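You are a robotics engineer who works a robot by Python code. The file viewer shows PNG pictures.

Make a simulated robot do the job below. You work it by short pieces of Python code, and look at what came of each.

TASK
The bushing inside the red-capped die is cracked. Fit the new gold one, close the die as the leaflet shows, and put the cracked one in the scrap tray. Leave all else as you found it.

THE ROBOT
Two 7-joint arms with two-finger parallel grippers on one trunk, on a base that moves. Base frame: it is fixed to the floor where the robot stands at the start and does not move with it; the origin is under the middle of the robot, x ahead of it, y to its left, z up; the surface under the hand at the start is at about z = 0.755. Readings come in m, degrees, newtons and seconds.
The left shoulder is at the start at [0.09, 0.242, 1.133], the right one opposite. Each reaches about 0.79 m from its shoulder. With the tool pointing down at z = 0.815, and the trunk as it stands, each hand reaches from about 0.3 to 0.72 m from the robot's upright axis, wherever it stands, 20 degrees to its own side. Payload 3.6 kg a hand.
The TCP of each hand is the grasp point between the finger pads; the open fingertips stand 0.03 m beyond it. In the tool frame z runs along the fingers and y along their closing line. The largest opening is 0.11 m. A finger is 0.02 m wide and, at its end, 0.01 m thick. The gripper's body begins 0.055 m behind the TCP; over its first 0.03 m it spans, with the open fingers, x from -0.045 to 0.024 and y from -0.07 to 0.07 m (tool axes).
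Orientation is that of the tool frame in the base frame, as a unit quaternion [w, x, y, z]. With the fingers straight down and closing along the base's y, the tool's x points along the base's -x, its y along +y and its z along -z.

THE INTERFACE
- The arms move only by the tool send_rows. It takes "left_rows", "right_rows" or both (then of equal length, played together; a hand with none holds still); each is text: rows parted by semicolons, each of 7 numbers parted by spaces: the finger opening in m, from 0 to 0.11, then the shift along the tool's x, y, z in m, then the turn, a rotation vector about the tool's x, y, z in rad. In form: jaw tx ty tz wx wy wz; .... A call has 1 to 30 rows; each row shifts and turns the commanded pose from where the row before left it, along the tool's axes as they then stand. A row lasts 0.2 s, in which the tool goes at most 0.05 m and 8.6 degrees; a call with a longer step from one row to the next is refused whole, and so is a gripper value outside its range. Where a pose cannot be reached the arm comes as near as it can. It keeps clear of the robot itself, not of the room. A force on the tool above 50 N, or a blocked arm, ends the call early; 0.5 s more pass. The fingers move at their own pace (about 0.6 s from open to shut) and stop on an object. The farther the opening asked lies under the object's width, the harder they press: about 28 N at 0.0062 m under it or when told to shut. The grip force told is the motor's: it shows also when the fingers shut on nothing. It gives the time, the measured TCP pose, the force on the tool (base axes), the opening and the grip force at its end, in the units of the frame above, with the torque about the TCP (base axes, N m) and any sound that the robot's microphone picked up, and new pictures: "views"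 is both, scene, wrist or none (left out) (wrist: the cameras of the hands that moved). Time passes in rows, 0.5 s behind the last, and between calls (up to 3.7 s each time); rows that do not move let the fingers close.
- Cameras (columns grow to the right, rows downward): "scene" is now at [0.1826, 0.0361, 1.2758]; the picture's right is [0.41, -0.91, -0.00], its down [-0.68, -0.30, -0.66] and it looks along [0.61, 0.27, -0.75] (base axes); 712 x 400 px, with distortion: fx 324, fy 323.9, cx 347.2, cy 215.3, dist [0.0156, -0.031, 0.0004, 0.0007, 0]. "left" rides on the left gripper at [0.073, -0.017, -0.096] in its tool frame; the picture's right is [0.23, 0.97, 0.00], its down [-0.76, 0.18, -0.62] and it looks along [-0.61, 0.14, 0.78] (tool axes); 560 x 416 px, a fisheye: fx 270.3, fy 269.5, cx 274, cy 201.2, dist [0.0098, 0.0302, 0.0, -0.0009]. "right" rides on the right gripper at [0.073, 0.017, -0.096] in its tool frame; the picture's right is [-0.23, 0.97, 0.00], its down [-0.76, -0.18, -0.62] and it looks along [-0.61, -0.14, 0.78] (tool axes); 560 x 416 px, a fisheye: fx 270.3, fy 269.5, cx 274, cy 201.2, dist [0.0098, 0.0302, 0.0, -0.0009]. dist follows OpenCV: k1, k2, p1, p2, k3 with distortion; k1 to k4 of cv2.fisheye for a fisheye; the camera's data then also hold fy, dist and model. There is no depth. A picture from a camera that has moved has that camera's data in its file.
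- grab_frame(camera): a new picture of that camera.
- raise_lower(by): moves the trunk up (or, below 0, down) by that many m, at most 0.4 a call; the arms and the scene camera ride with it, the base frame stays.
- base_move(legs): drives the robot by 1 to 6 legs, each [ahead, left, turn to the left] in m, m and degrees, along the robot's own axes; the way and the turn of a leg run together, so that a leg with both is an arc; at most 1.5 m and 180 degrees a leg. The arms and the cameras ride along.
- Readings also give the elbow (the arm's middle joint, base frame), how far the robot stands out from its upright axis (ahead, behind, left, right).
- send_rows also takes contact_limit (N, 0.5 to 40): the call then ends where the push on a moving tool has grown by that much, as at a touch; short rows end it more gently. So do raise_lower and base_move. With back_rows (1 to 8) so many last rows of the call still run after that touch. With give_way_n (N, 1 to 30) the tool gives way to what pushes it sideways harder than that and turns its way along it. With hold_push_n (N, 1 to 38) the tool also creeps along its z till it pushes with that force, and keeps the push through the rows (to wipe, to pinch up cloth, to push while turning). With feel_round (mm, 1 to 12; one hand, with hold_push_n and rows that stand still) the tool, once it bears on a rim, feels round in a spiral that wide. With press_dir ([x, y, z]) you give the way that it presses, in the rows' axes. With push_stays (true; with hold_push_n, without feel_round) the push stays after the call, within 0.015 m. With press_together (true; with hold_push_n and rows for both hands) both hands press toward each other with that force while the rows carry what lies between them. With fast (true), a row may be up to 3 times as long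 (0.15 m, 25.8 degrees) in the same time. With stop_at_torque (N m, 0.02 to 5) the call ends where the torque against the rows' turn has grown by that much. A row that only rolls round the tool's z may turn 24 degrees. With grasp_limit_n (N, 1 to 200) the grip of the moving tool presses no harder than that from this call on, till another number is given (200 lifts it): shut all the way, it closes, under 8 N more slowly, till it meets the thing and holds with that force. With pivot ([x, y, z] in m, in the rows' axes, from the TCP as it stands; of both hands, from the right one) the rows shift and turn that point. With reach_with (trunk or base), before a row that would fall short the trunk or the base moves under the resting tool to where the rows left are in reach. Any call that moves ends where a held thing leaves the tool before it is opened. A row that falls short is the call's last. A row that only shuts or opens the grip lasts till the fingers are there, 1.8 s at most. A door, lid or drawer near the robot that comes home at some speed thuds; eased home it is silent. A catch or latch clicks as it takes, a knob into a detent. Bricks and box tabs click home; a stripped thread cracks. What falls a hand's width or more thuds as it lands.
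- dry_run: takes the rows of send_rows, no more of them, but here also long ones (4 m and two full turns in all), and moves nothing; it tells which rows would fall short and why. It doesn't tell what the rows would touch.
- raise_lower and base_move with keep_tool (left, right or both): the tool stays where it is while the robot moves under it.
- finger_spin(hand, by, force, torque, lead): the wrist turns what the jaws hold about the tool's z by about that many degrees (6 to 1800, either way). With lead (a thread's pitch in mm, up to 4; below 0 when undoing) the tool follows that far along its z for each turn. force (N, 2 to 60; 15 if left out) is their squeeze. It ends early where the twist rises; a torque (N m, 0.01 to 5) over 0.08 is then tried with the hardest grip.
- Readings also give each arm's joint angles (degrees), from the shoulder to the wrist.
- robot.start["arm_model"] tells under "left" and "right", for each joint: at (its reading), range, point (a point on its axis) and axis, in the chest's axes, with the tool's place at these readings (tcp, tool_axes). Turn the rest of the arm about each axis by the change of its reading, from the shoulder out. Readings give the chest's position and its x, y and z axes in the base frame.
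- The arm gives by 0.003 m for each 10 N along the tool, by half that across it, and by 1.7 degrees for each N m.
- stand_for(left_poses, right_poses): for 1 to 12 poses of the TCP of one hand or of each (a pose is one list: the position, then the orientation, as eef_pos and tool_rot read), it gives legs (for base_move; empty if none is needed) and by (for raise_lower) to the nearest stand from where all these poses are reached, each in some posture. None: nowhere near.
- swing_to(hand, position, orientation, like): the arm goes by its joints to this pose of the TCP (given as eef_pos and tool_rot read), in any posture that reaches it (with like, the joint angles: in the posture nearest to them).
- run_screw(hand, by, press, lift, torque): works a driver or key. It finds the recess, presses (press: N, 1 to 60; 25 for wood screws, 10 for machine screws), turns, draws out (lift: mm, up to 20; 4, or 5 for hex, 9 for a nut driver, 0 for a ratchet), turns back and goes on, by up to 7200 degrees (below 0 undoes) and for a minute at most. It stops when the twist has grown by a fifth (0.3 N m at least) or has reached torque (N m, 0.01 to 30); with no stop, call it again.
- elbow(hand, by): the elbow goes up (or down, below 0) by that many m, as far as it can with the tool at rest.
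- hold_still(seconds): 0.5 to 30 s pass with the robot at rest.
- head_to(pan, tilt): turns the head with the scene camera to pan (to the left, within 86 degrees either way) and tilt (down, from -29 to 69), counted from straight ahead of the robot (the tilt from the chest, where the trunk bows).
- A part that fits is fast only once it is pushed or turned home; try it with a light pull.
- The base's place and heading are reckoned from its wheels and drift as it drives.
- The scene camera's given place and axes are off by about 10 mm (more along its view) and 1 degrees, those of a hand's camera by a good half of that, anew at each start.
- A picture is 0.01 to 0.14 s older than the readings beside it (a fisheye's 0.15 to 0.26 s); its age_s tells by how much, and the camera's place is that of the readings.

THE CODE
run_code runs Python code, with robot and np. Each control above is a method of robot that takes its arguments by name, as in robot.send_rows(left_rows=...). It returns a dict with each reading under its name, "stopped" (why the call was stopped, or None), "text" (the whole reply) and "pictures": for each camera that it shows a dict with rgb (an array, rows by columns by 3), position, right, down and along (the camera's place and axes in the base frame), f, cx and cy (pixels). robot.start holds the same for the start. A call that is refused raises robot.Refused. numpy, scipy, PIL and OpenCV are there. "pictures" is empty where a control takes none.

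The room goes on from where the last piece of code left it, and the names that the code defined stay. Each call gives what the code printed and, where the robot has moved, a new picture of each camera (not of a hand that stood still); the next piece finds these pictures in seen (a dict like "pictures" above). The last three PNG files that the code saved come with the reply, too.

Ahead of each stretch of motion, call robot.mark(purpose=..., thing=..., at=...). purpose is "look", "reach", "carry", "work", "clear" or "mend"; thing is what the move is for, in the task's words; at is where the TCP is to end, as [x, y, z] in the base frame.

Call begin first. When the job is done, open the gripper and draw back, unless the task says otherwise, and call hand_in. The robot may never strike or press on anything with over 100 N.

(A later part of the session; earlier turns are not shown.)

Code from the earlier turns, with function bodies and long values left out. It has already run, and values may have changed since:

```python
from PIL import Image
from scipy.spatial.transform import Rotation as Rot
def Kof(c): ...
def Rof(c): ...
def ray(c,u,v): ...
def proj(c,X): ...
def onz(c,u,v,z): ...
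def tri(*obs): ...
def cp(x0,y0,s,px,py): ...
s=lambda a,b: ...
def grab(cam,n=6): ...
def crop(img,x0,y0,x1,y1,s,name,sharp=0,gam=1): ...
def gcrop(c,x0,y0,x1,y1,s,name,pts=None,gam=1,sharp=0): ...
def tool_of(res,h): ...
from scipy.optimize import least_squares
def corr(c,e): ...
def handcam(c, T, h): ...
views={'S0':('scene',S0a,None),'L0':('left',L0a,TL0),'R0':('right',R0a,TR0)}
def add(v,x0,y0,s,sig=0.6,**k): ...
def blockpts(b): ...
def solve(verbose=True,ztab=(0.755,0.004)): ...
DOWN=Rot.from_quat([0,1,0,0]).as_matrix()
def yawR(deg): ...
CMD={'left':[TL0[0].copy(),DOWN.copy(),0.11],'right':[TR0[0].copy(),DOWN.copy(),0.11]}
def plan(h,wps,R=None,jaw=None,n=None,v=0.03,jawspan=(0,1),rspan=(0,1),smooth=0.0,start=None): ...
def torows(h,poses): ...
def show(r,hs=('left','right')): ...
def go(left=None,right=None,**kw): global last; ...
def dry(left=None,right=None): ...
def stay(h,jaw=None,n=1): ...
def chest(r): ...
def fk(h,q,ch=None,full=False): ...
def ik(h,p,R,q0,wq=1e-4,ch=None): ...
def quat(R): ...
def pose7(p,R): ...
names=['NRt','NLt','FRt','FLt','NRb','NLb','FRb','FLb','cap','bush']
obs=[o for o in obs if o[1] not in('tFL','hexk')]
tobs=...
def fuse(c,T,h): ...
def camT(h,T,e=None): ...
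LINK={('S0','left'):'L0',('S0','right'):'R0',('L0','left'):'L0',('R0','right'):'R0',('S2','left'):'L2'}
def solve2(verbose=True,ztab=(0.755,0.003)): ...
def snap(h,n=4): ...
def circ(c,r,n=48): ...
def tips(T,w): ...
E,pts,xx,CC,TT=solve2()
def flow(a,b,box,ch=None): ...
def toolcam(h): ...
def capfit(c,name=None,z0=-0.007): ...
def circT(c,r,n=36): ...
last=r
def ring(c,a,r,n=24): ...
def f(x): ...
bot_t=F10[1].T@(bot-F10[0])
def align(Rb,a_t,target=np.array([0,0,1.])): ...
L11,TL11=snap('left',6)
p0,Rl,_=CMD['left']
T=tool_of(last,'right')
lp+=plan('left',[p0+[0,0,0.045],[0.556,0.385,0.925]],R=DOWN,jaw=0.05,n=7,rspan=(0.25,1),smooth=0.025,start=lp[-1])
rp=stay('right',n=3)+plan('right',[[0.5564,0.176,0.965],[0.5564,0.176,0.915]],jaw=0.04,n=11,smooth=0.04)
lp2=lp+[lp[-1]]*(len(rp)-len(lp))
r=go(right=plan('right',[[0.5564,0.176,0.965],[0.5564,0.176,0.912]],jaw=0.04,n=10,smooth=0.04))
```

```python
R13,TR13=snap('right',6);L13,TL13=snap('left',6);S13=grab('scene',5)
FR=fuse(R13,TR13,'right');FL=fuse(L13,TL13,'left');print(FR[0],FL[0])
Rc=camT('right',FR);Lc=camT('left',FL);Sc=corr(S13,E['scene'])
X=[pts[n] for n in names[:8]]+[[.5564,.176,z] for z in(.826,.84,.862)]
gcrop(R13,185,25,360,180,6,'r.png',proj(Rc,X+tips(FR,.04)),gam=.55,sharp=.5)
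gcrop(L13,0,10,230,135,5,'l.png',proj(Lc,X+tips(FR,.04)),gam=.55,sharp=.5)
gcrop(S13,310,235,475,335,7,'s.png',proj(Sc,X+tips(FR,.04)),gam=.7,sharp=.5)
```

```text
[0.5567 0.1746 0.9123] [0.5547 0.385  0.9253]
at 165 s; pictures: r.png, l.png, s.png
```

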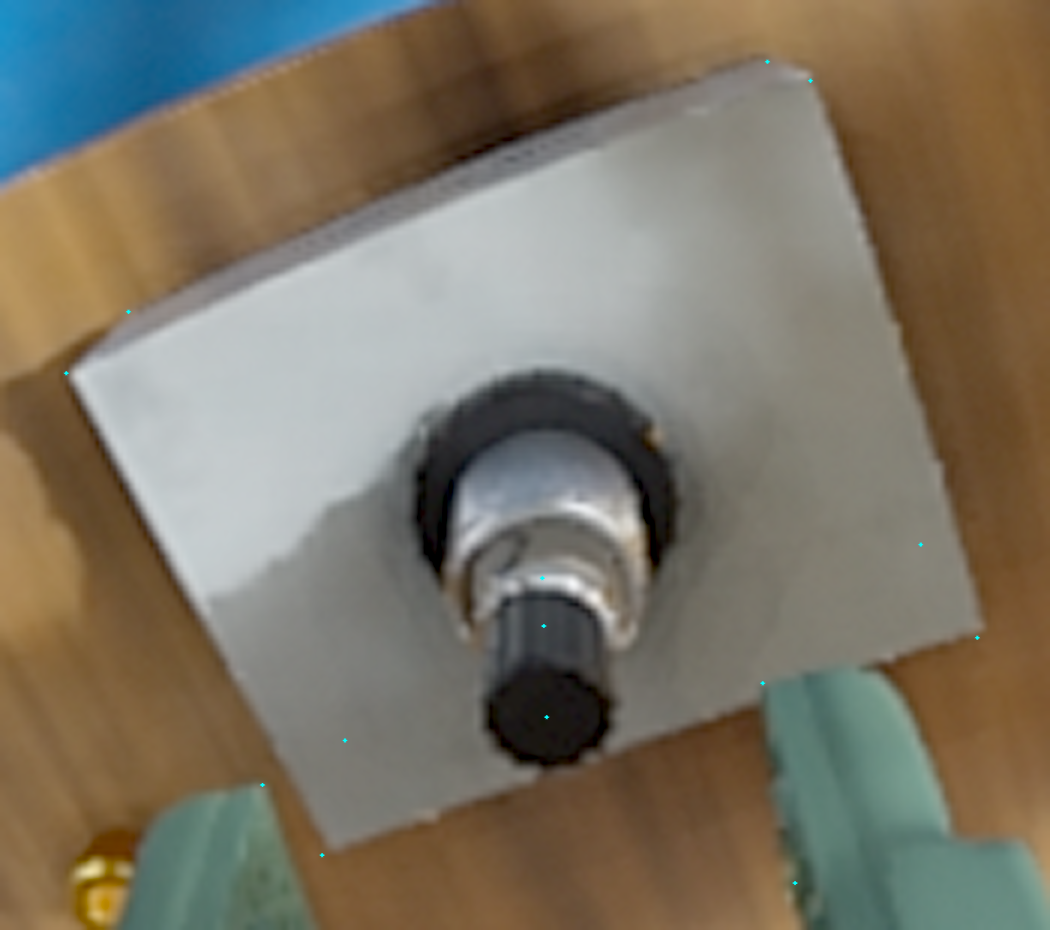

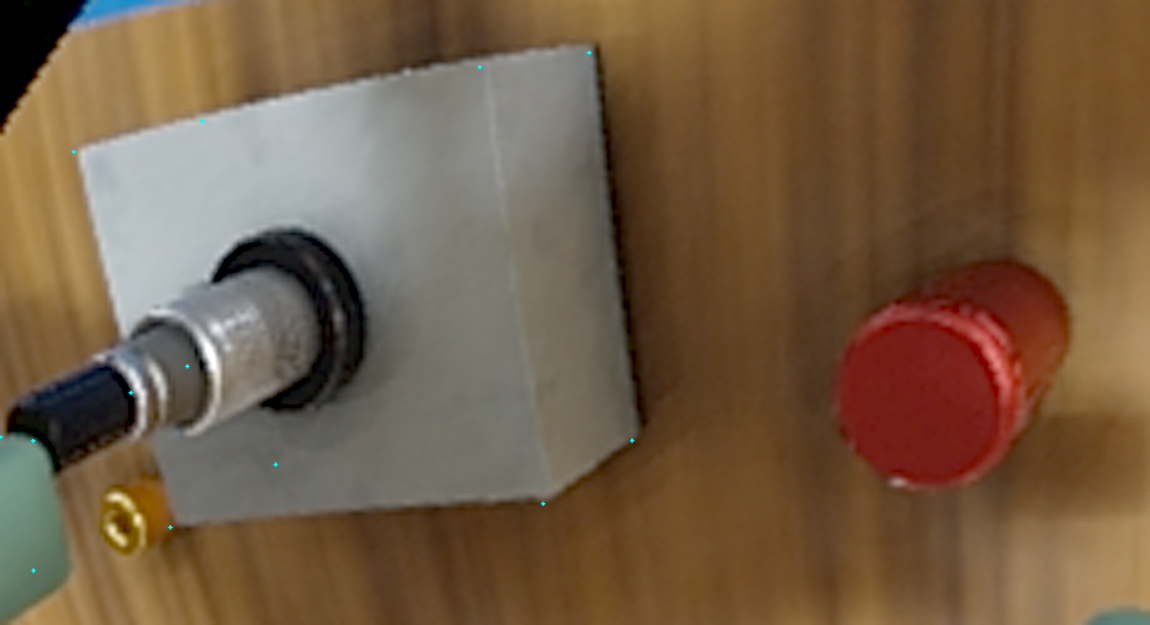

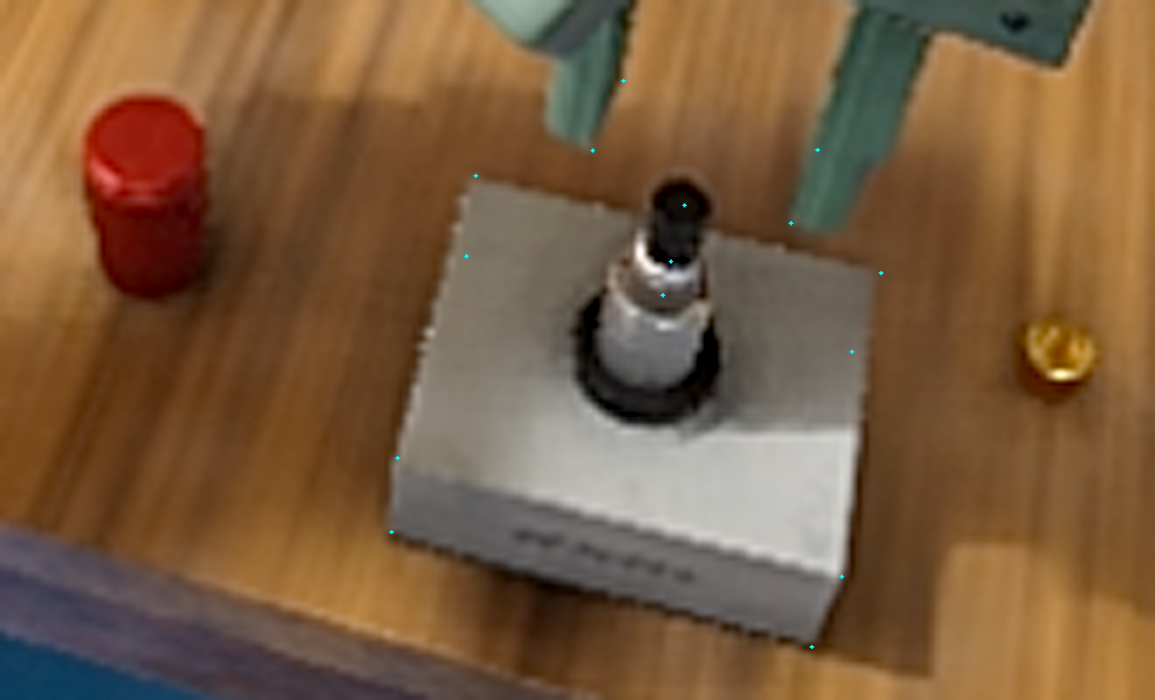

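```python
for v,k,c,T in(('R13','right',R13,TR13),('L13','left',L13,TL13),('S13','scene',S13,None),('L11','left',L11,TL11)): views[v]=(k,c,T)
add('R13',185,25,6,NRt2=(69,373),NLt2=(811,73),FLt2=(984,628),FRt2=(333,850),NLb2=(764,55),pin=(548,715),cap2=None) if False else None
add('R13',185,25,6,NRt2=(69,373),NLt2=(811,73),FLt2=(984,628),FRt2=(333,850),NLb2=(764,55),pin=(548,715))
add('L13',0,10,5,NRt2=(78,151),NLt2=(483,62),NLb2=(594,44),FLb2=(640,431),FLt2=(551,496),FRt2=(176,526),bush=(124,521),capd=(921,400))
add('S13',310,235,7,NRt2=(840,575),NLt2=(394,460),NRb2=(813,645),NLb2=(388,535),FRt2=(876,271),FLt2=(472,177),pin=(681,203),bush=(1060,349),capd=(146,141))
add('L11',0,20,6,NRt2=(42,204),NLt2=(860,54),NLb2=(998,74),FLb2=(1028,758),FLt2=(918,890),FRt2=(194,886),bush=(101,860))
obs.append(('R13','capd',435.5,86.5,1.0))
tobs+=[('S13','right','tipw',1,-1,*cp(310,235,7,790,226)),('S13','right','tipw',1,1,*cp(310,235,7,590,150))][:0]
def solve3(verbose=True,ztab=(0.755,0.002)):
    bn=list(blockpts([0]*7)); bn=bn+[n+'2' for n in bn]; used={o[0] for o in obs}|{o[0] for o in tobs}
    vs=[v for v in views if v in used]
    nm=sorted({o[1] for o in obs}-set(bn))
    x0=[E['scene'],E['left'],E['right'],xx[18:32],np.zeros(6)]
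    for n in nm:
        if n in pts: x0.append(pts[n])
        else:
            oo=[(corr(views[v][1],E[views[v][0]]),u,w) for v,m,u,w,_ in obs if m==n]; x0.append(tri(*oo)[0])
    x0.append(np.zeros(6*len(vs))); x0=np.concatenate(x0); k0=38+3*len(nm)
    F={v:fuse(views[v][1],views[v][2],views[v][0]) for v in vs if views[v][0]!='scene'}
    def unpack(x):
        E_={'scene':x[:6],'left':x[6:12],'right':x[12:18]}
        p_=blockpts(x[18:25]); b2=x[18:25].copy(); b2[:3]+=x[35:38]; p_.update({n+'2':p for n,p in blockpts(b2).items()}); p_['axis2']=np.r_[b2[:2],b2[6]]
        p_.update({n:x[38+3*i:41+3*i] for i,n in enumerate(nm)})
        C={};T={}
        for i,v in enumerate(vs):
            k,c,_=views[v]; j=x[k0+6*i:k0+6*i+6]; dR=Rot.from_rotvec(j[3:]).as_matrix(); dt=j[:3].copy()
            if v[1:]=='0':
                Rz=Rot.from_euler('z',x[34]).as_matrix(); dR=Rz@dR
                p=F[v][0] if k!='scene' else np.array(c['position'])
                dt+=Rz@p-p+[x[32],x[33],0]
            if k=='scene':
                d=corr(c,E_[k]); d['position']=d['position']+dt; d['right'],d['down'],d['along']=(dR@Rof(d)).T; C[v]=d
            else:
                T[v]=(F[v][0]+dt,dR@F[v][1]); C[v]=camT(k,T[v],E_[k])
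        return E_,p_,C,T
    def res(x,det=False):
        E_,p_,C,T=unpack(x); r=[];D=[]
        for v in vs:
            oo=[o for o in obs if o[0]==v]; tt=[o for o in tobs if o[0]==v]
            XX=[p_[o[1]] for o in oo]; uv=[o[2:4] for o in oo]; sg=[o[4] for o in oo]; lab=[o[1] for o in oo]
            for _,h,kind,sx,sy,u,w in tt:
                Tt=T[LINK.get((v,h),v)]
                p={'tip':[sx*x[25],sy*x[26],x[27]],'s1':[x[28],sy*x[29],x[30]],'s2':[x[28],sy*x[31],x[30]]}[kind]
                XX.append(Tt[0]+Tt[1]@np.array(p)); uv.append((u,w)); sg.append(.7 if kind=='tip' else 1.5); lab.append(h+kind)
            e=proj(C[v],XX)-np.array(uv); r+=list((e/np.array(sg)[:,None]).ravel()); D+=[(v,l,ee) for l,ee in zip(lab,e)]
        r+=list(x[:3]/[.007,.007,.012])+list(x[3:6]/.012)
        for i in(6,12): r+=list(x[i:i+3]/[.004,.004,.007])+list(x[i+3:i+6]/.007)
        r+=[(x[23]-ztab[0])/ztab[1],(x[25]-.01)/.001,(x[26]-.055)/.001,(x[27]-.03)/.003,(x[28]-.024)/.004,(p_['tabL'][2]-x[23])/.001]
        r+=list(x[32:35]/[.002,.002,.003])+list((x[k0:].reshape(-1,6)/([.0006]*3+[.0015]*3)).ravel())
        r+=list((p_['cap'][:2]-x[18:20])/.0003)+list((p_['pin'][:2]-p_['axis2'][:2])/.0005)
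        return D if det else np.array(r)
    so=least_squares(res,x0,loss='soft_l1',x_scale=0.01,max_nfev=20)
    E_,p_,C,T=unpack(so.x)
    if verbose:
        print('cost',so.cost); print(E_); print('block',so.x[18:25],'tip',so.x[25:28],'drift',so.x[32:35],'moved',so.x[35:38],p_['axis2'])
        for n in nm: print(n,p_[n])
        print({v:T[v][0] for v in T})
        print([(v,n,np.round(e,1)) for v,n,e in res(so.x,True) if np.abs(e).max()>1.0])
    return E_,p_,so.x,C,T
E,pts,xx,CC,TT=solve3()
print('pin in tool',TT['R13'][1].T@(pts['pin']-TT['R13'][0]))
```

```text
cost 34.30015059934934
{'scene': array([ 0.0051,  0.006 ,  0.0096,  0.0029, -0.0117, -0.0074]), 'left': array([-0.0062, -0.0011,  0.0128, -0.0014,  0.003 ,  0.0006]), 'right': array([-0.0005, -0.0017,  0.0122, -0.0029,  0.0119, -0.0005])}
block [0.5567 0.176  0.1448 0.0792 0.0992 0.7569 0.7941] tip [0.0097 0.0557 0.0309] drift [0.0012 0.0001 0.0013] moved [-0.0005  0.0008  0.0111] [0.5562 0.1768 0.7941]
bush [0.6187 0.086  0.7663]
cap [0.5566 0.176  0.8672]
capd [0.5572 0.3063 0.8044]
lfL [0.7283 0.4385 0.7607]
pin [0.5562 0.1765 0.8611]
tFR [0.5549 0.4506 0.7798]
tNL [0.4902 0.5342 0.7775]
tNR [0.4922 0.4522 0.7744]
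tabL [0.4039 0.8452 0.757 ]
{'L0': array([0.443 , 0.3352, 1.0183]), 'R0': array([ 0.4945, -0.0255,  0.9902]), 'L1': array([0.5353, 0.4469, 1.0191]), 'R1': array([ 0.4965, -0.0255,  0.9898]), 'L2': array([0.5552, 0.177 , 0.9646]), 'L3': array([0.5587, 0.1762, 0.8613]), 'R13': array([0.5568, 0.1747, 0.9124]), 'L13': array([0.5549, 0.385 , 0.9254]), 'L11': array([0.5657, 0.3053, 0.8427])}
[('R0', 'lfL', array([-0.2, -1.3]))]
pin in tool [0.0005 0.0017 0.0513]
at 165 s; pictures: none, as the robot has not moved
```

```python
d=pts['pin']-TT['R13'][0]
tg=CMD['right'][0]+[d[0],d[1],0.874-TT['R13'][0][2]]
pl=plan('right',[tg],jaw=0.022,n=5)
pl+=[[tg.copy(),DOWN,0.022],[tg.copy(),DOWN,0.0]]
r=go(right=pl,grasp_limit_n=18)
```

```text
t 167.7 stopped None
right pos [0.5561 0.177  0.8743] cmd [0.5558 0.1778 0.8736] rot err [-0.23  0.11 -0.23] F [-0.2, -0.4, 0.1] M [-0.01, -0.03, 0.0] w 0.0114 g 16.6
["right joints allow a turn about the tool's z of: [320.0, -50.0]"]
at 168 s; pictures: scene, right
```

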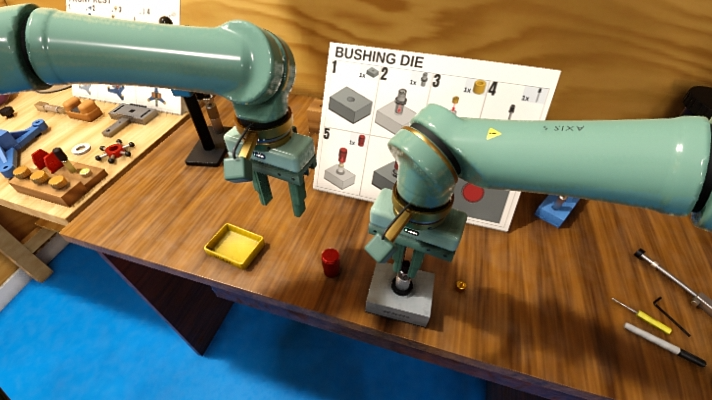

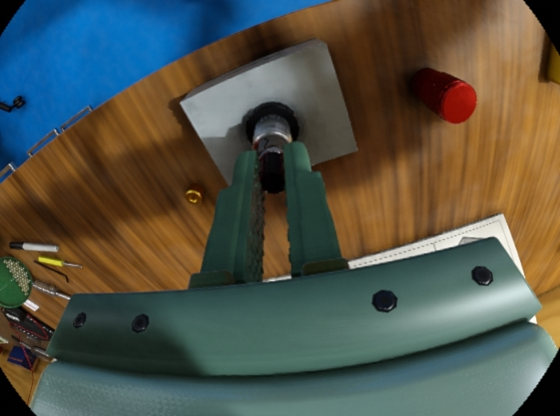

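```python
R14,TR14=snap('right',6);L14,_=snap('left',6)
PINSEAT=[CMD['right'][0].copy(),TR14,list(last['right_joint angles'])]
robot.mark(purpose="carry",thing="pin of the die",at=[0.556,0.177,0.95])
r=go(right=plan('right',[CMD['right'][0]+[0,0,0.075]],n=9),contact_limit=6)
```

```text
t 171.2 stopped None
right pos [0.5561 0.178  0.9522] cmd [0.5558 0.1778 0.9486] rot err [-0.11  0.23 -0.23] F [0.8, 1.2, -0.7] M [0.04, -0.02, 0.01] w 0.0114 g 16.5
["right joints allow a turn about the tool's z of: [320.0, -40.0]"]
at 171 s; pictures: scene, right
```

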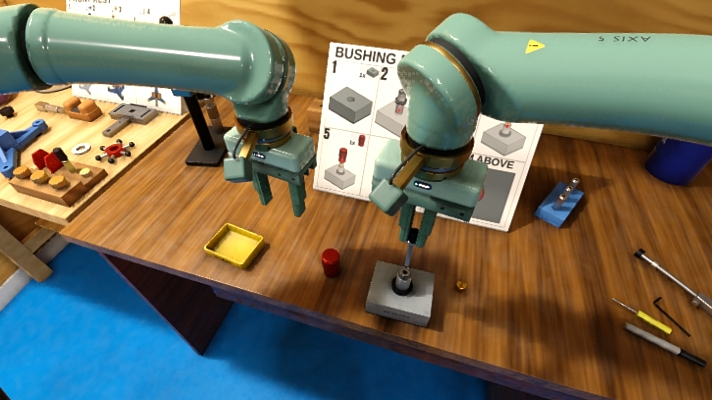

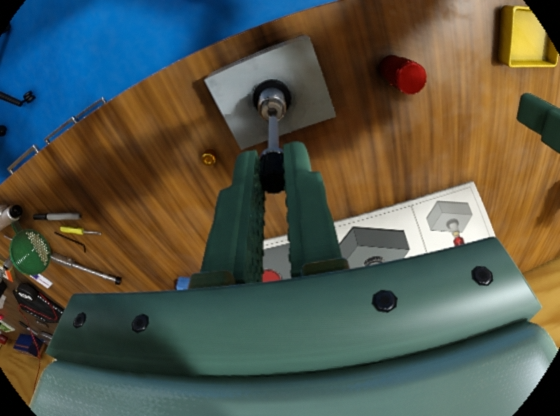

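```python
R15,TR15=snap('right',8);L15,TL15=snap('left',8);S15=grab('scene',6)
FR=fuse(R15,TR15,'right');FL=fuse(L15,TL15,'left');print(FR[0],FL[0])
Rc=camT('right',FR);Lc=camT('left',FL);Sc=corr(S15,E['scene'])
AX=pts['axis2'][:2].copy()
X=[[*AX,z] for z in np.arange(.82,.921,.01)]
a=gcrop(R14,240,70,305,200,8,None,None,gam=.55,sharp=.5);b=gcrop(R15,240,70,305,200,8,None,proj(Rc,X),gam=.55,sharp=.5)
Image.fromarray(np.hstack([a,b])).save('r.png')
gcrop(L15,0,40,110,140,10,'l.png',proj(Lc,X),gam=.55,sharp=.5)
gcrop(S15,380,215,440,305,11,'s.png',proj(Sc,X),gam=.7,sharp=.5)
```

```text
[0.556  0.1775 0.9516] [0.5548 0.3849 0.9252]
at 171 s; pictures: r.png, l.png, s.png
```

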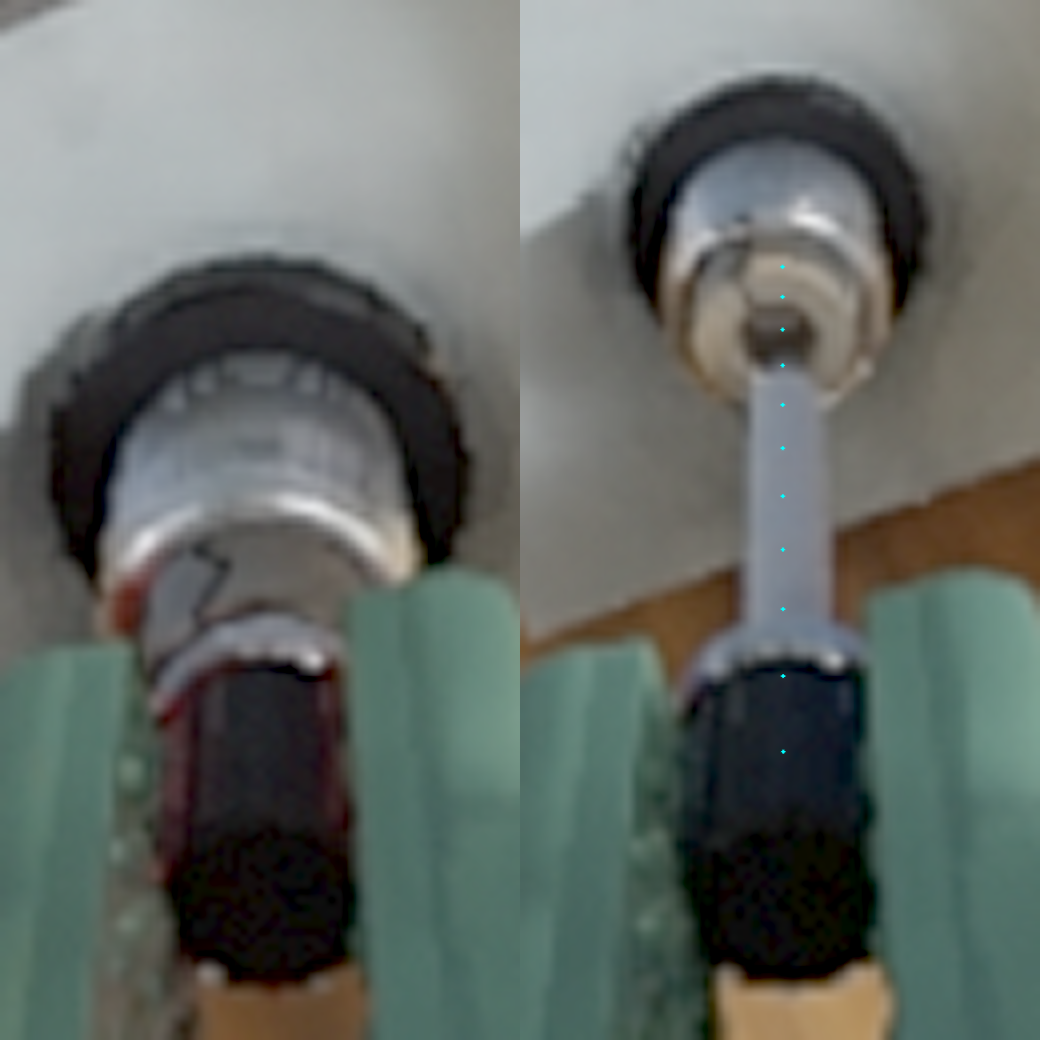

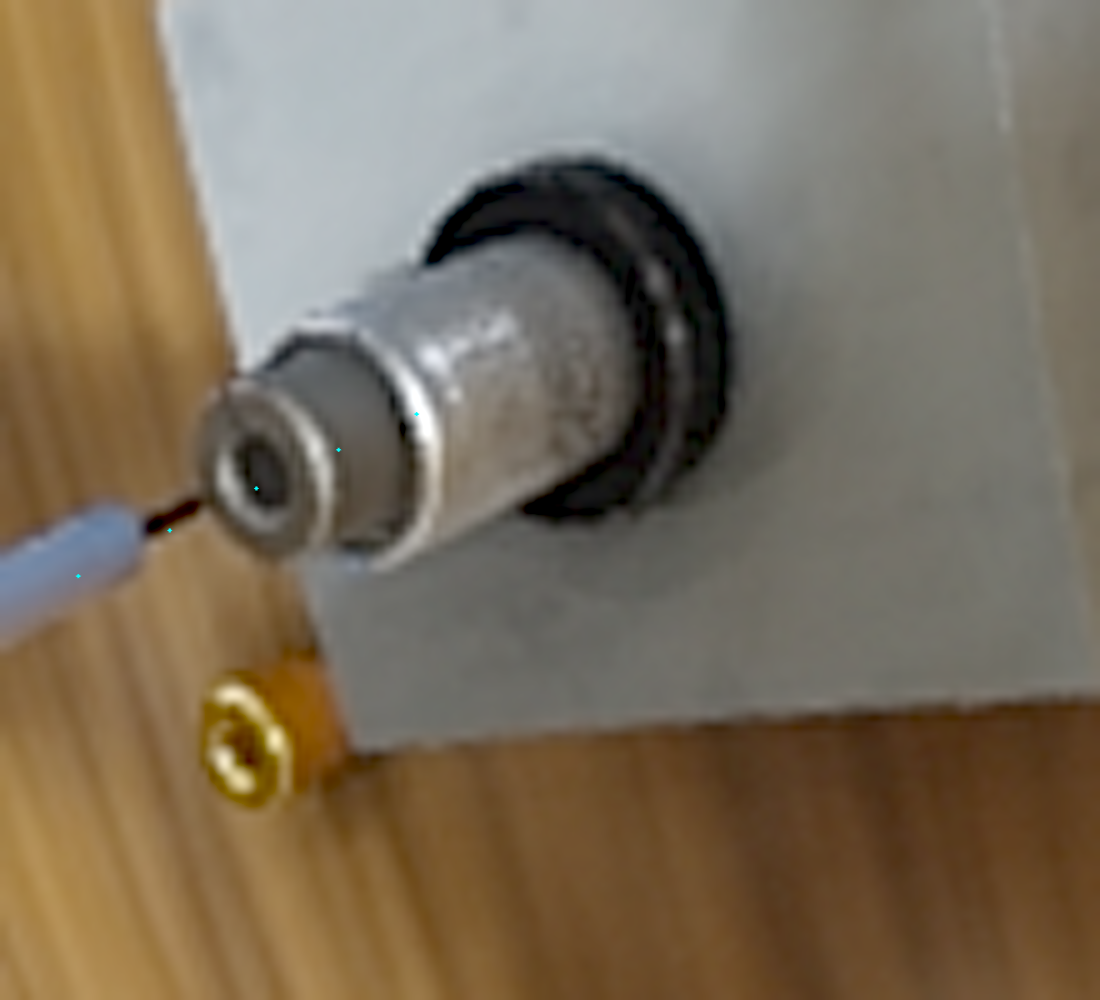

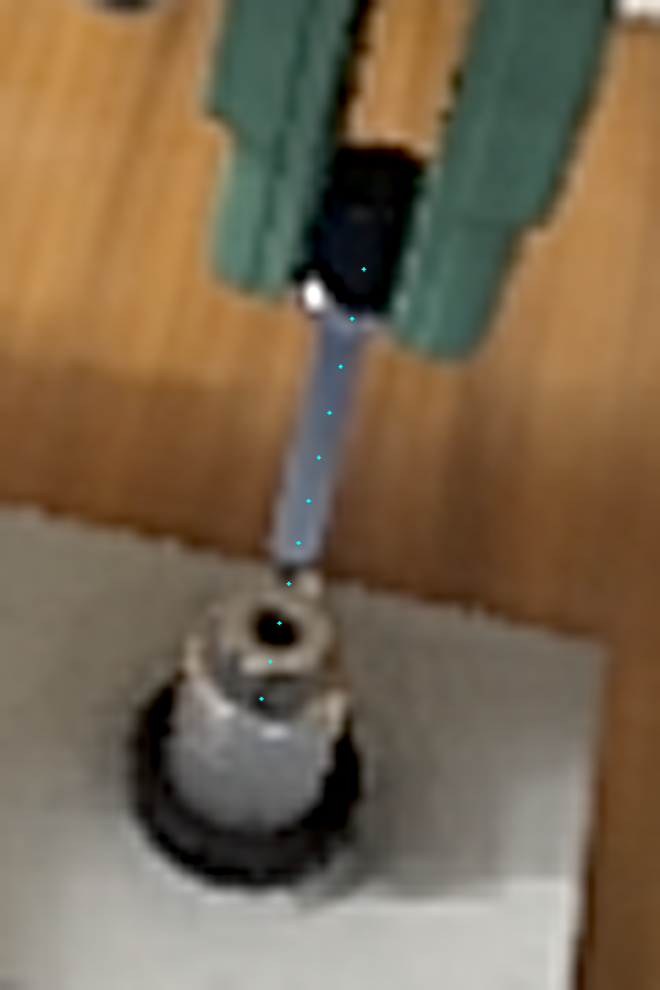

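```python
PINUP=[CMD['right'][0].copy(),FR]
p0=CMD['right'][0]
rp=plan('right',[p0+[0,-0.005,0.022],[0.50,-0.10,0.975]],n=11,smooth=0.015)
lp=stay('left',n=3)+plan('left',[[AX[0]+0.0005,AX[1]+0.01,0.925],[AX[0]+0.0005,AX[1],0.888]],jaw=0.036,n=10,smooth=0.025)
rp+=[rp[-1]]*(len(lp)-len(rp))
print([round(l[0][1]-r_[0][1],3) for l,r_ in zip(lp,rp)])
dry(left=lp,right=rp)
robot.mark(purpose="reach",thing="cracked bushing",at=[float(AX[0]),float(AX[1]),0.859])
r=go(left=lp,right=rp)
```

```text
[np.float64(0.21), np.float64(0.223), np.float64(0.25), np.float64(0.273), np.float64(0.292), np.float64(0.304), np.float64(0.311), np.float64(0.311), np.float64(0.305), np.float64(0.295), np.float64(0.285), np.float64(0.279), np.float64(0.277)]
every row is in reach
t 174.2 stopped None
left pos [0.5574 0.1766 0.8859] cmd [0.5567 0.1768 0.888 ] rot err [0.11 0.   0.34] F [0.4, -0.8, 0.2] M [0.01, 0.02, 0.01] w 0.0365 g 0.0
right pos [ 0.4987 -0.1014  0.9769] cmd [ 0.5   -0.1    0.975] rot err [-0.11  0.11 -0.11] F [0.1, -0.4, -1.7] M [-0.02, 0.0, 0.0] w 0.0114 g 16.8
["left joints allow a turn about the tool's z of: [310.0, -90.0]", "right joints allow a turn about the tool's z of: [340.0, -30.0]"]
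at 174 s; pictures: scene, right, left
```

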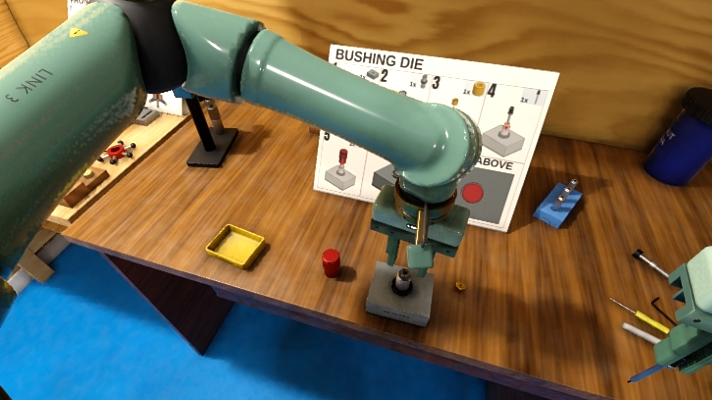

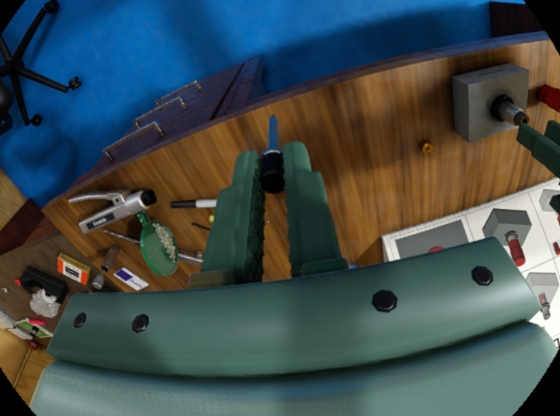

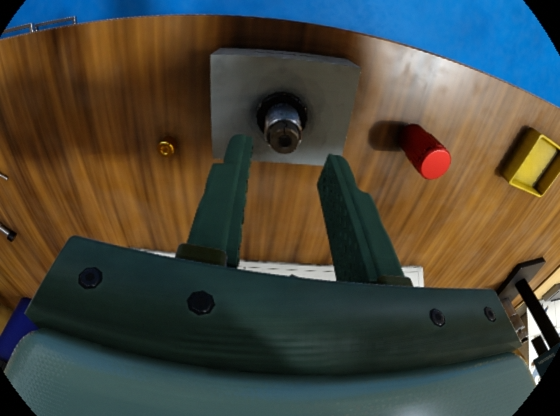

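```python
L16,TL16=snap('left',8);R16,TR16=snap('right',8);S16=grab('scene',6)
FL=fuse(L16,TL16,'left');FR=fuse(R16,TR16,'right');print(FL[0])
Rc=camT('right',FR);Lc=camT('left',FL);Sc=corr(S16,E['scene'])
Z=np.array([0,0,1.])
PP=np.vstack([ring(np.r_[AX,.838],Z,.008,16),ring(np.r_[AX,.826],Z,.011,16),[[*AX,.838]]])
gcrop(L16,200,40,370,175,7,'l.png',proj(Lc,np.vstack([PP,[pts[n+'2'] for n in names[:8]]])),gam=.5,sharp=.5)
gcrop(R16,410,55,560,165,8,'r.png',proj(Rc,np.vstack([PP,[pts[n+'2'] for n in names[:8]],tips(FL,.0365)])),gam=.55,sharp=.5)
gcrop(L16,150,132,185,165,20,'b.png',proj(Lc,[pts['bush']]),gam=.7,sharp=.5)
```

```text
[0.558  0.1764 0.8861]
at 174 s; pictures: l.png, r.png, b.png
```

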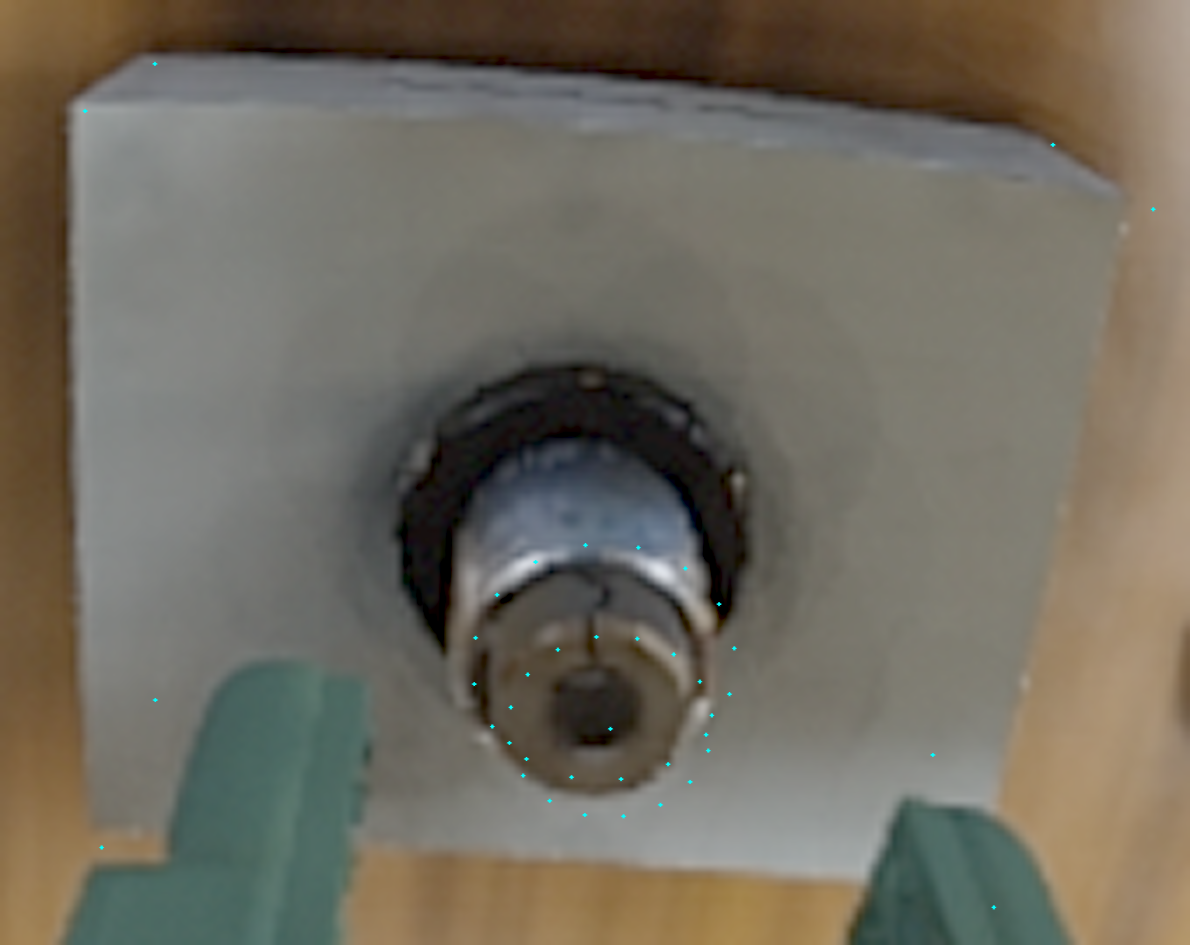

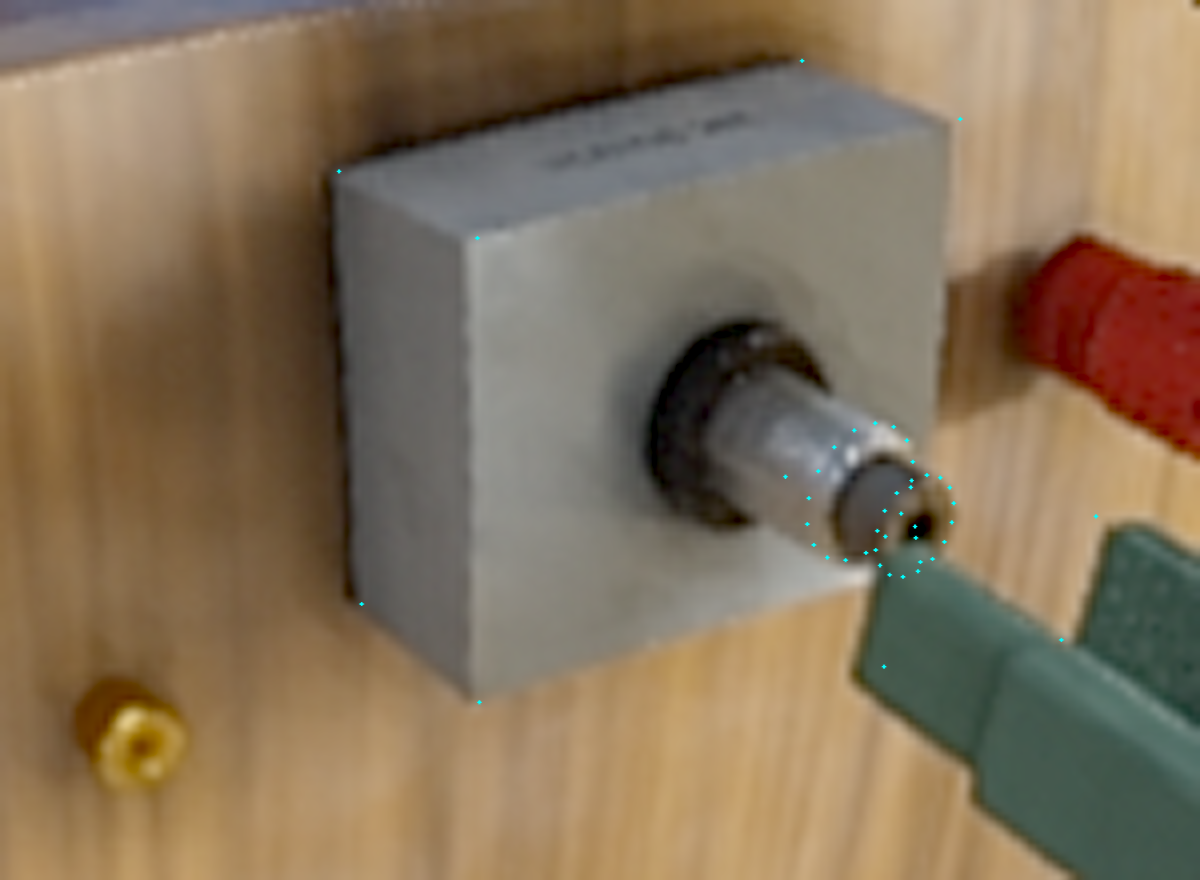

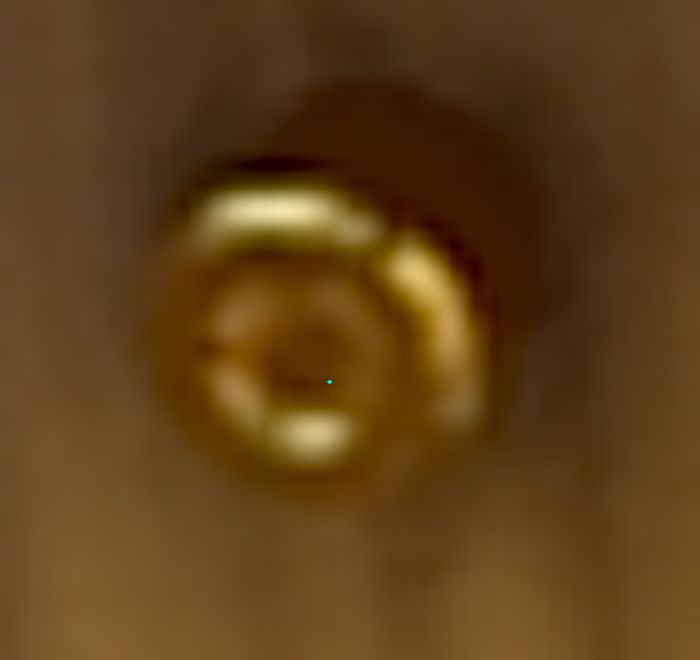

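```python
from scipy.ndimage import map_coordinates, gaussian_filter
BLK=xx[18:25].copy(); BLK[:3]+=xx[35:38]
def bedges(b):
    p=blockpts(b); return [(p[a],p[c]) for a,c in(('NRt','NLt'),('NLt','FLt'),('FLt','FRt'),('FRt','NRt'))]
def edgeobs(cam,img,edges,rng_=4.0,n=24,excl=None):
    im=img.astype(np.float32); out=[]
    for A,B in edges:
        for t in np.linspace(.04,.96,n):
            X=A+(B-A)*t; p,q=proj(cam,[X,X+(B-A)*.01]); d=(q-p)/np.linalg.norm(q-p); nn=np.array([-d[1],d[0]])
            if not(6<p[0]<img.shape[1]-6 and 6<p[1]<img.shape[0]-6): continue
            s=np.arange(-rng_-1,rng_+1.01,.25); prof=np.zeros((len(s),3))
            for k in(-1.5,-.5,.5,1.5):
                xy=p+np.outer(s,nn)+k*d
                prof+=np.stack([map_coordinates(im[...,c],[xy[:,1],xy[:,0]],order=1) for c in range(3)],1)/4
            green=(prof[:,1]-prof[:,0]>10)&(prof[:,1]>prof[:,2]+1); red=prof[:,0]>2.6*prof[:,1]+8
            if green.any() or red.any(): continue
            g=np.linalg.norm(prof[4:]-prof[:-4],axis=1); sc_=s[2:-2]; i=np.argmax(g*np.exp(-(sc_/(1.5*rng_))**2))
            if g[i]<9 or i<3 or i>len(g)-4: continue
            w=g[i-3:i+4]**2; s0=(sc_[i-3:i+4]*w).sum()/w.sum()
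            out.append((X,p+s0*nn,nn))
    return out
def locate(h,c,T,b=None,verbose=True,sp=.001,sr=.002):
    b=BLK if b is None else b; F=fuse(c,T,h); x=np.zeros(6)
    def TT_(x): return (F[0]+x[:3],Rot.from_rotvec(x[3:]).as_matrix()@F[1])
    for rg in(5,2.5,1.5):
        eo=edgeobs(camT(h,TT_(x)),c['rgb'],bedges(b),rg)
        XX=np.array([e[0] for e in eo]);UV=np.array([e[1] for e in eo]);NN=np.array([e[2] for e in eo])
        f=lambda x: np.r_[((proj(camT(h,TT_(x)),XX)-UV)*NN).sum(1)/.7,x[:3]/sp,x[3:]/sr]
        so=least_squares(f,x,x_scale=.001,loss='soft_l1'); x=so.x
    if verbose: print(h,'n',len(eo),'rms px',round(float(np.median(np.abs(so.fun[:-6]))*.7),2),'pos',TT_(x)[0],'d',x[:3]*1000,'drot',np.degrees(x[3:]))
    return TT_(x)
TL16x=locate('left',L16,TL16);TL15x=locate('left',L15,TL15);TR15x=locate('right',R15,TR15);TR14x=locate('right',R14,TR14);TR16x=locate('right',R16,TR16);TR13x=locate('right',R13,TR13)
cl16,cl15,cr15,cr16=camT('left',TL16x),camT('left',TL15x),camT('right',TR15x),camT('right',TR16x)
bt,e=tri((cl16,*cp(200,40,7,594,706)),(cl15,*cp(0,40,10,262,472)),(cr15,*cp(240,70,8,778-520,331)),(cr16,*cp(410,55,8,917,523)));print('old bush top',bt,e)
nb,e=tri((cl16,*cp(150,132,20,308,345)),(cl15,*cp(0,40,10,242,742)),(cr16,*cp(410,55,8,142,745)));print('new bush top',nb,e)
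def rings(c,specs,n=20): return np.vstack([ring(np.r_[c[:2],z],Z,r_,n) for z,r_ in specs])
PP=np.vstack([rings(bt,[(bt[2],.008),(.827,.011)]),rings(nb,[(nb[2],.008),(.7565,.008)],12)])
gcrop(L15,0,40,110,140,10,'l.png',proj(cl15,PP),gam=.55,sharp=.5)
gcrop(L16,250,85,320,160,12,'l2.png',proj(cl16,PP),gam=.5,sharp=.5)
gcrop(R16,410,85,540,165,9,'r.png',proj(cr16,PP),gam=.55,sharp=.5)
```

```text
left n 63 rms px 0.16 pos [0.5581 0.1782 0.8885] d [0.095  1.8389 2.4636] drot [ 0.0205 -0.0084  0.0258]
left n 81 rms px 0.08 pos [0.5555 0.3836 0.9245] d [ 0.7357 -1.3099 -0.6846] drot [ 0.0482 -0.0213  0.0082]
right n 90 rms px 0.04 pos [0.5552 0.1782 0.9491] d [-0.7832  0.7776 -2.4523] drot [0.0257 0.0218 0.0076]
right n 76 rms px 0.03 pos [0.5567 0.1776 0.8754] d [-0.1301 -0.1496  0.6047] drot [-0.0086  0.0057 -0.0121]
right n 81 rms px 0.13 pos [ 0.4992 -0.0983  0.9761] d [ 0.365   2.9213 -0.7863] drot [-0.0523  0.0233 -0.025 ]
right n 89 rms px 0.05 pos [0.5569 0.1746 0.9123] d [0.1857 0.0845 0.0315] drot [-0.0035  0.     -0.0136]
old bush top [0.5551 0.1772 0.8394] [0.0001, 0.0004, 0.0003, 0.0002]
new bush top [0.6176 0.0864 0.7676] [0.0002, 0.0004, 0.0002]
at 174 s; pictures: l.png, l2.png, r.png
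```

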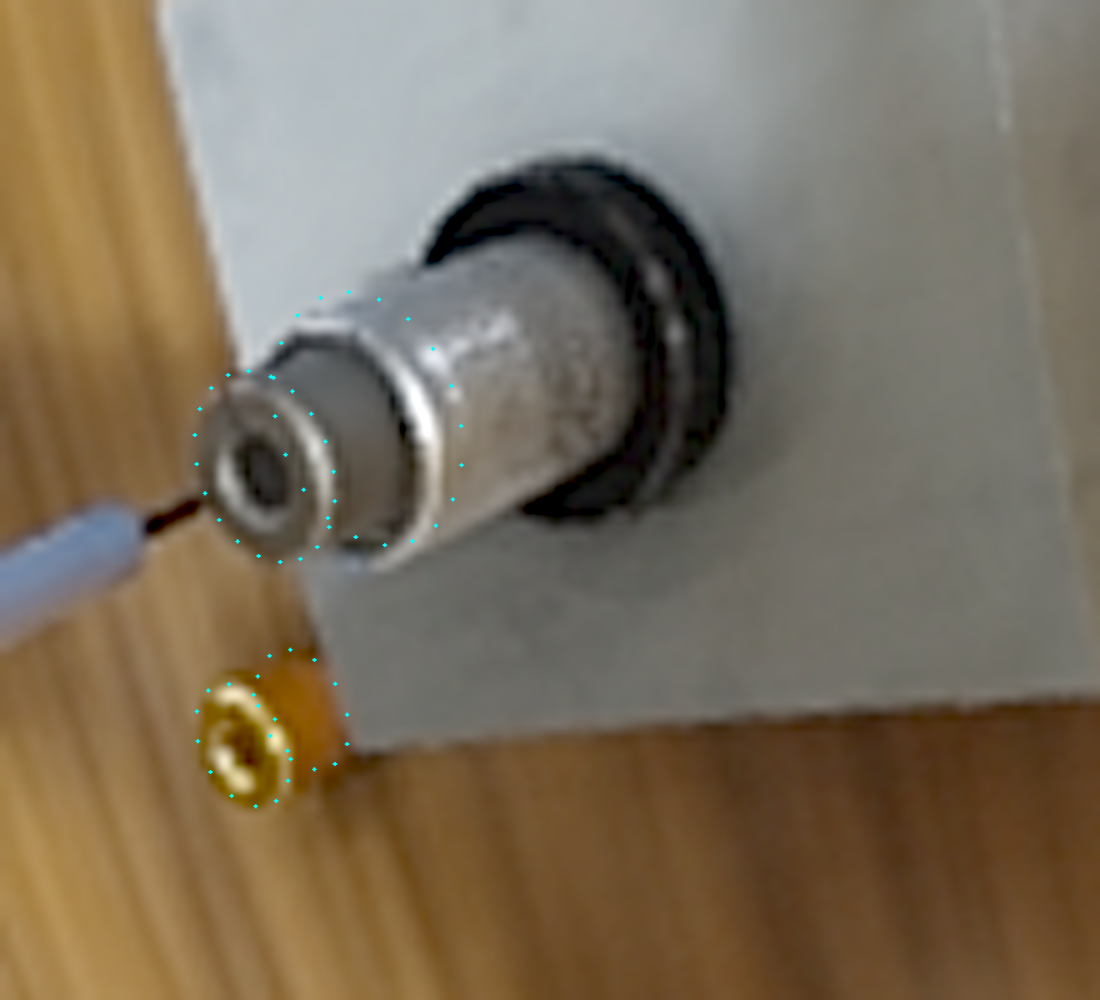

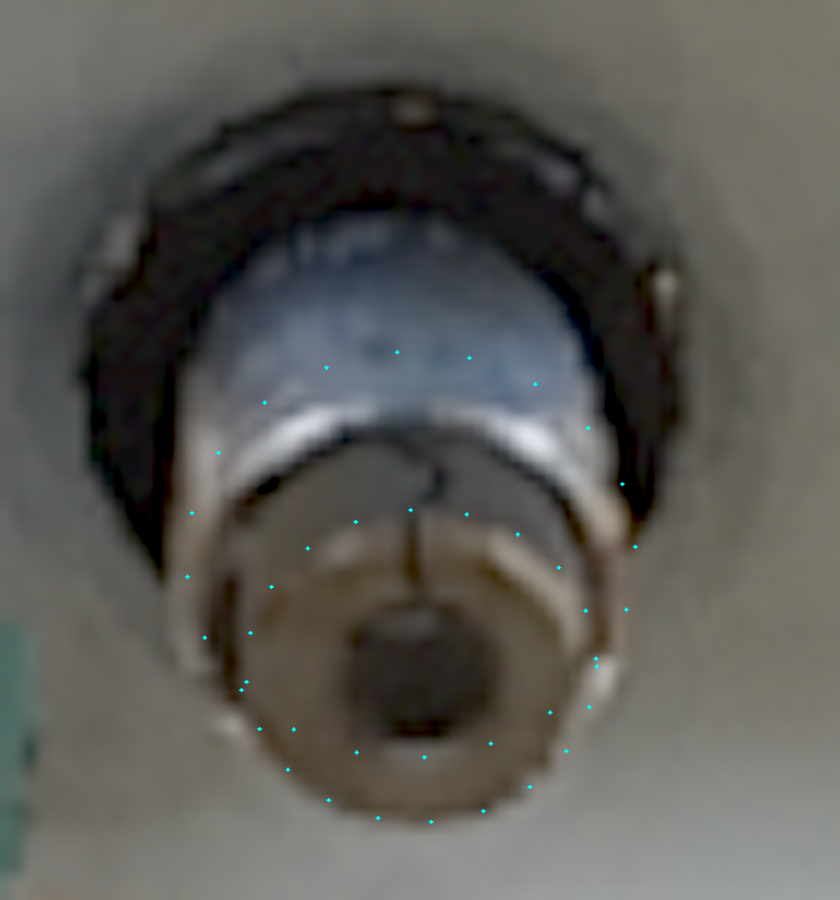

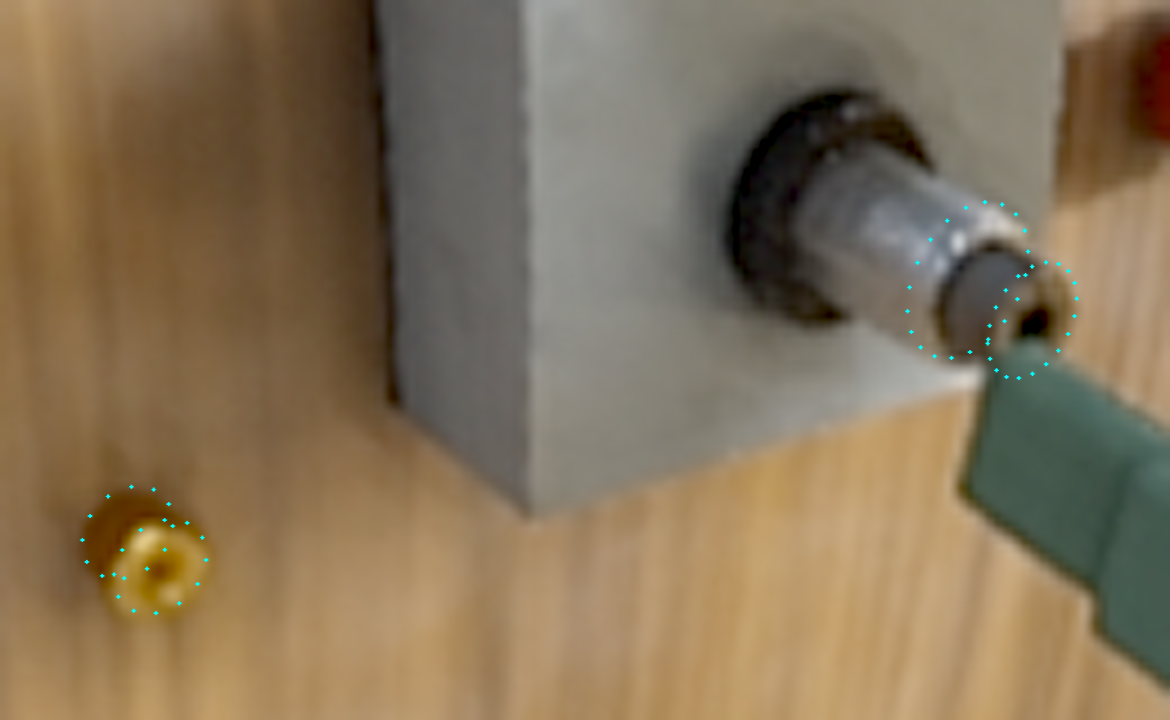

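```python
tg=CMD['left'][0]+np.array([0.5556,0.1771,0.8625])-TL16x[0]
pl=plan('left',[tg],jaw=0.026,n=4)+[[tg.copy(),DOWN,0.026],[tg.copy(),DOWN,0.0]]
r=go(left=pl,grasp_limit_n=15)
```

```text
t 176.1 stopped None
left pos [0.5541 0.177  0.8595] cmd [0.5542 0.1757 0.862 ] rot err [0.11 0.   0.34] F [-0.9, 4.0, -0.3] M [0.1, 0.03, -0.04] w 0.0216 g 13.4
["left joints allow a turn about the tool's z of: [290.0, -90.0]"]
at 176 s; pictures: scene, left
```

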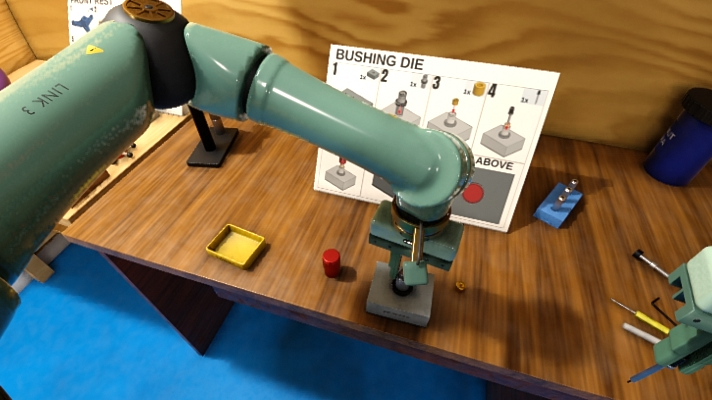

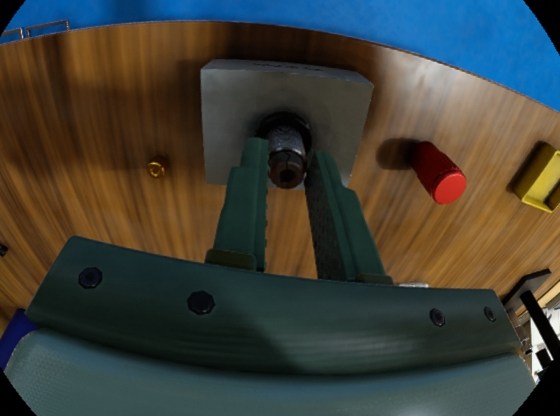

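```python
L17,TL17=snap('left',8);R17,TR17=snap('right',8)
TL17x=locate('left',L17,TL17);TR17x=locate('right',R17,TR17)
cl,cr=camT('left',TL17x),camT('right',TR17x)
PP=np.vstack([rings(bt,[(bt[2],.008)]),rings(AX,[(.829,.011)]),tips(TL17x,.0216)])
gcrop(L17,235,105,345,200,10,'l.png',proj(cl,PP),gam=.5,sharp=.5)
gcrop(R17,480,80,550,150,14,'r.png',proj(cr,PP),gam=.55,sharp=.5)
```

```text
left n 70 rms px 0.18 pos [0.5537 0.1773 0.8607] d [-0.6424  0.1001  0.8831] drot [-0.002  -0.0283  0.1298]
right n 73 rms px 0.18 pos [ 0.4991 -0.0971  0.9759] d [ 0.6841  3.1206 -0.4621] drot [-0.0449 -0.0129 -0.0746]
at 176 s; pictures: l.png, r.png
```

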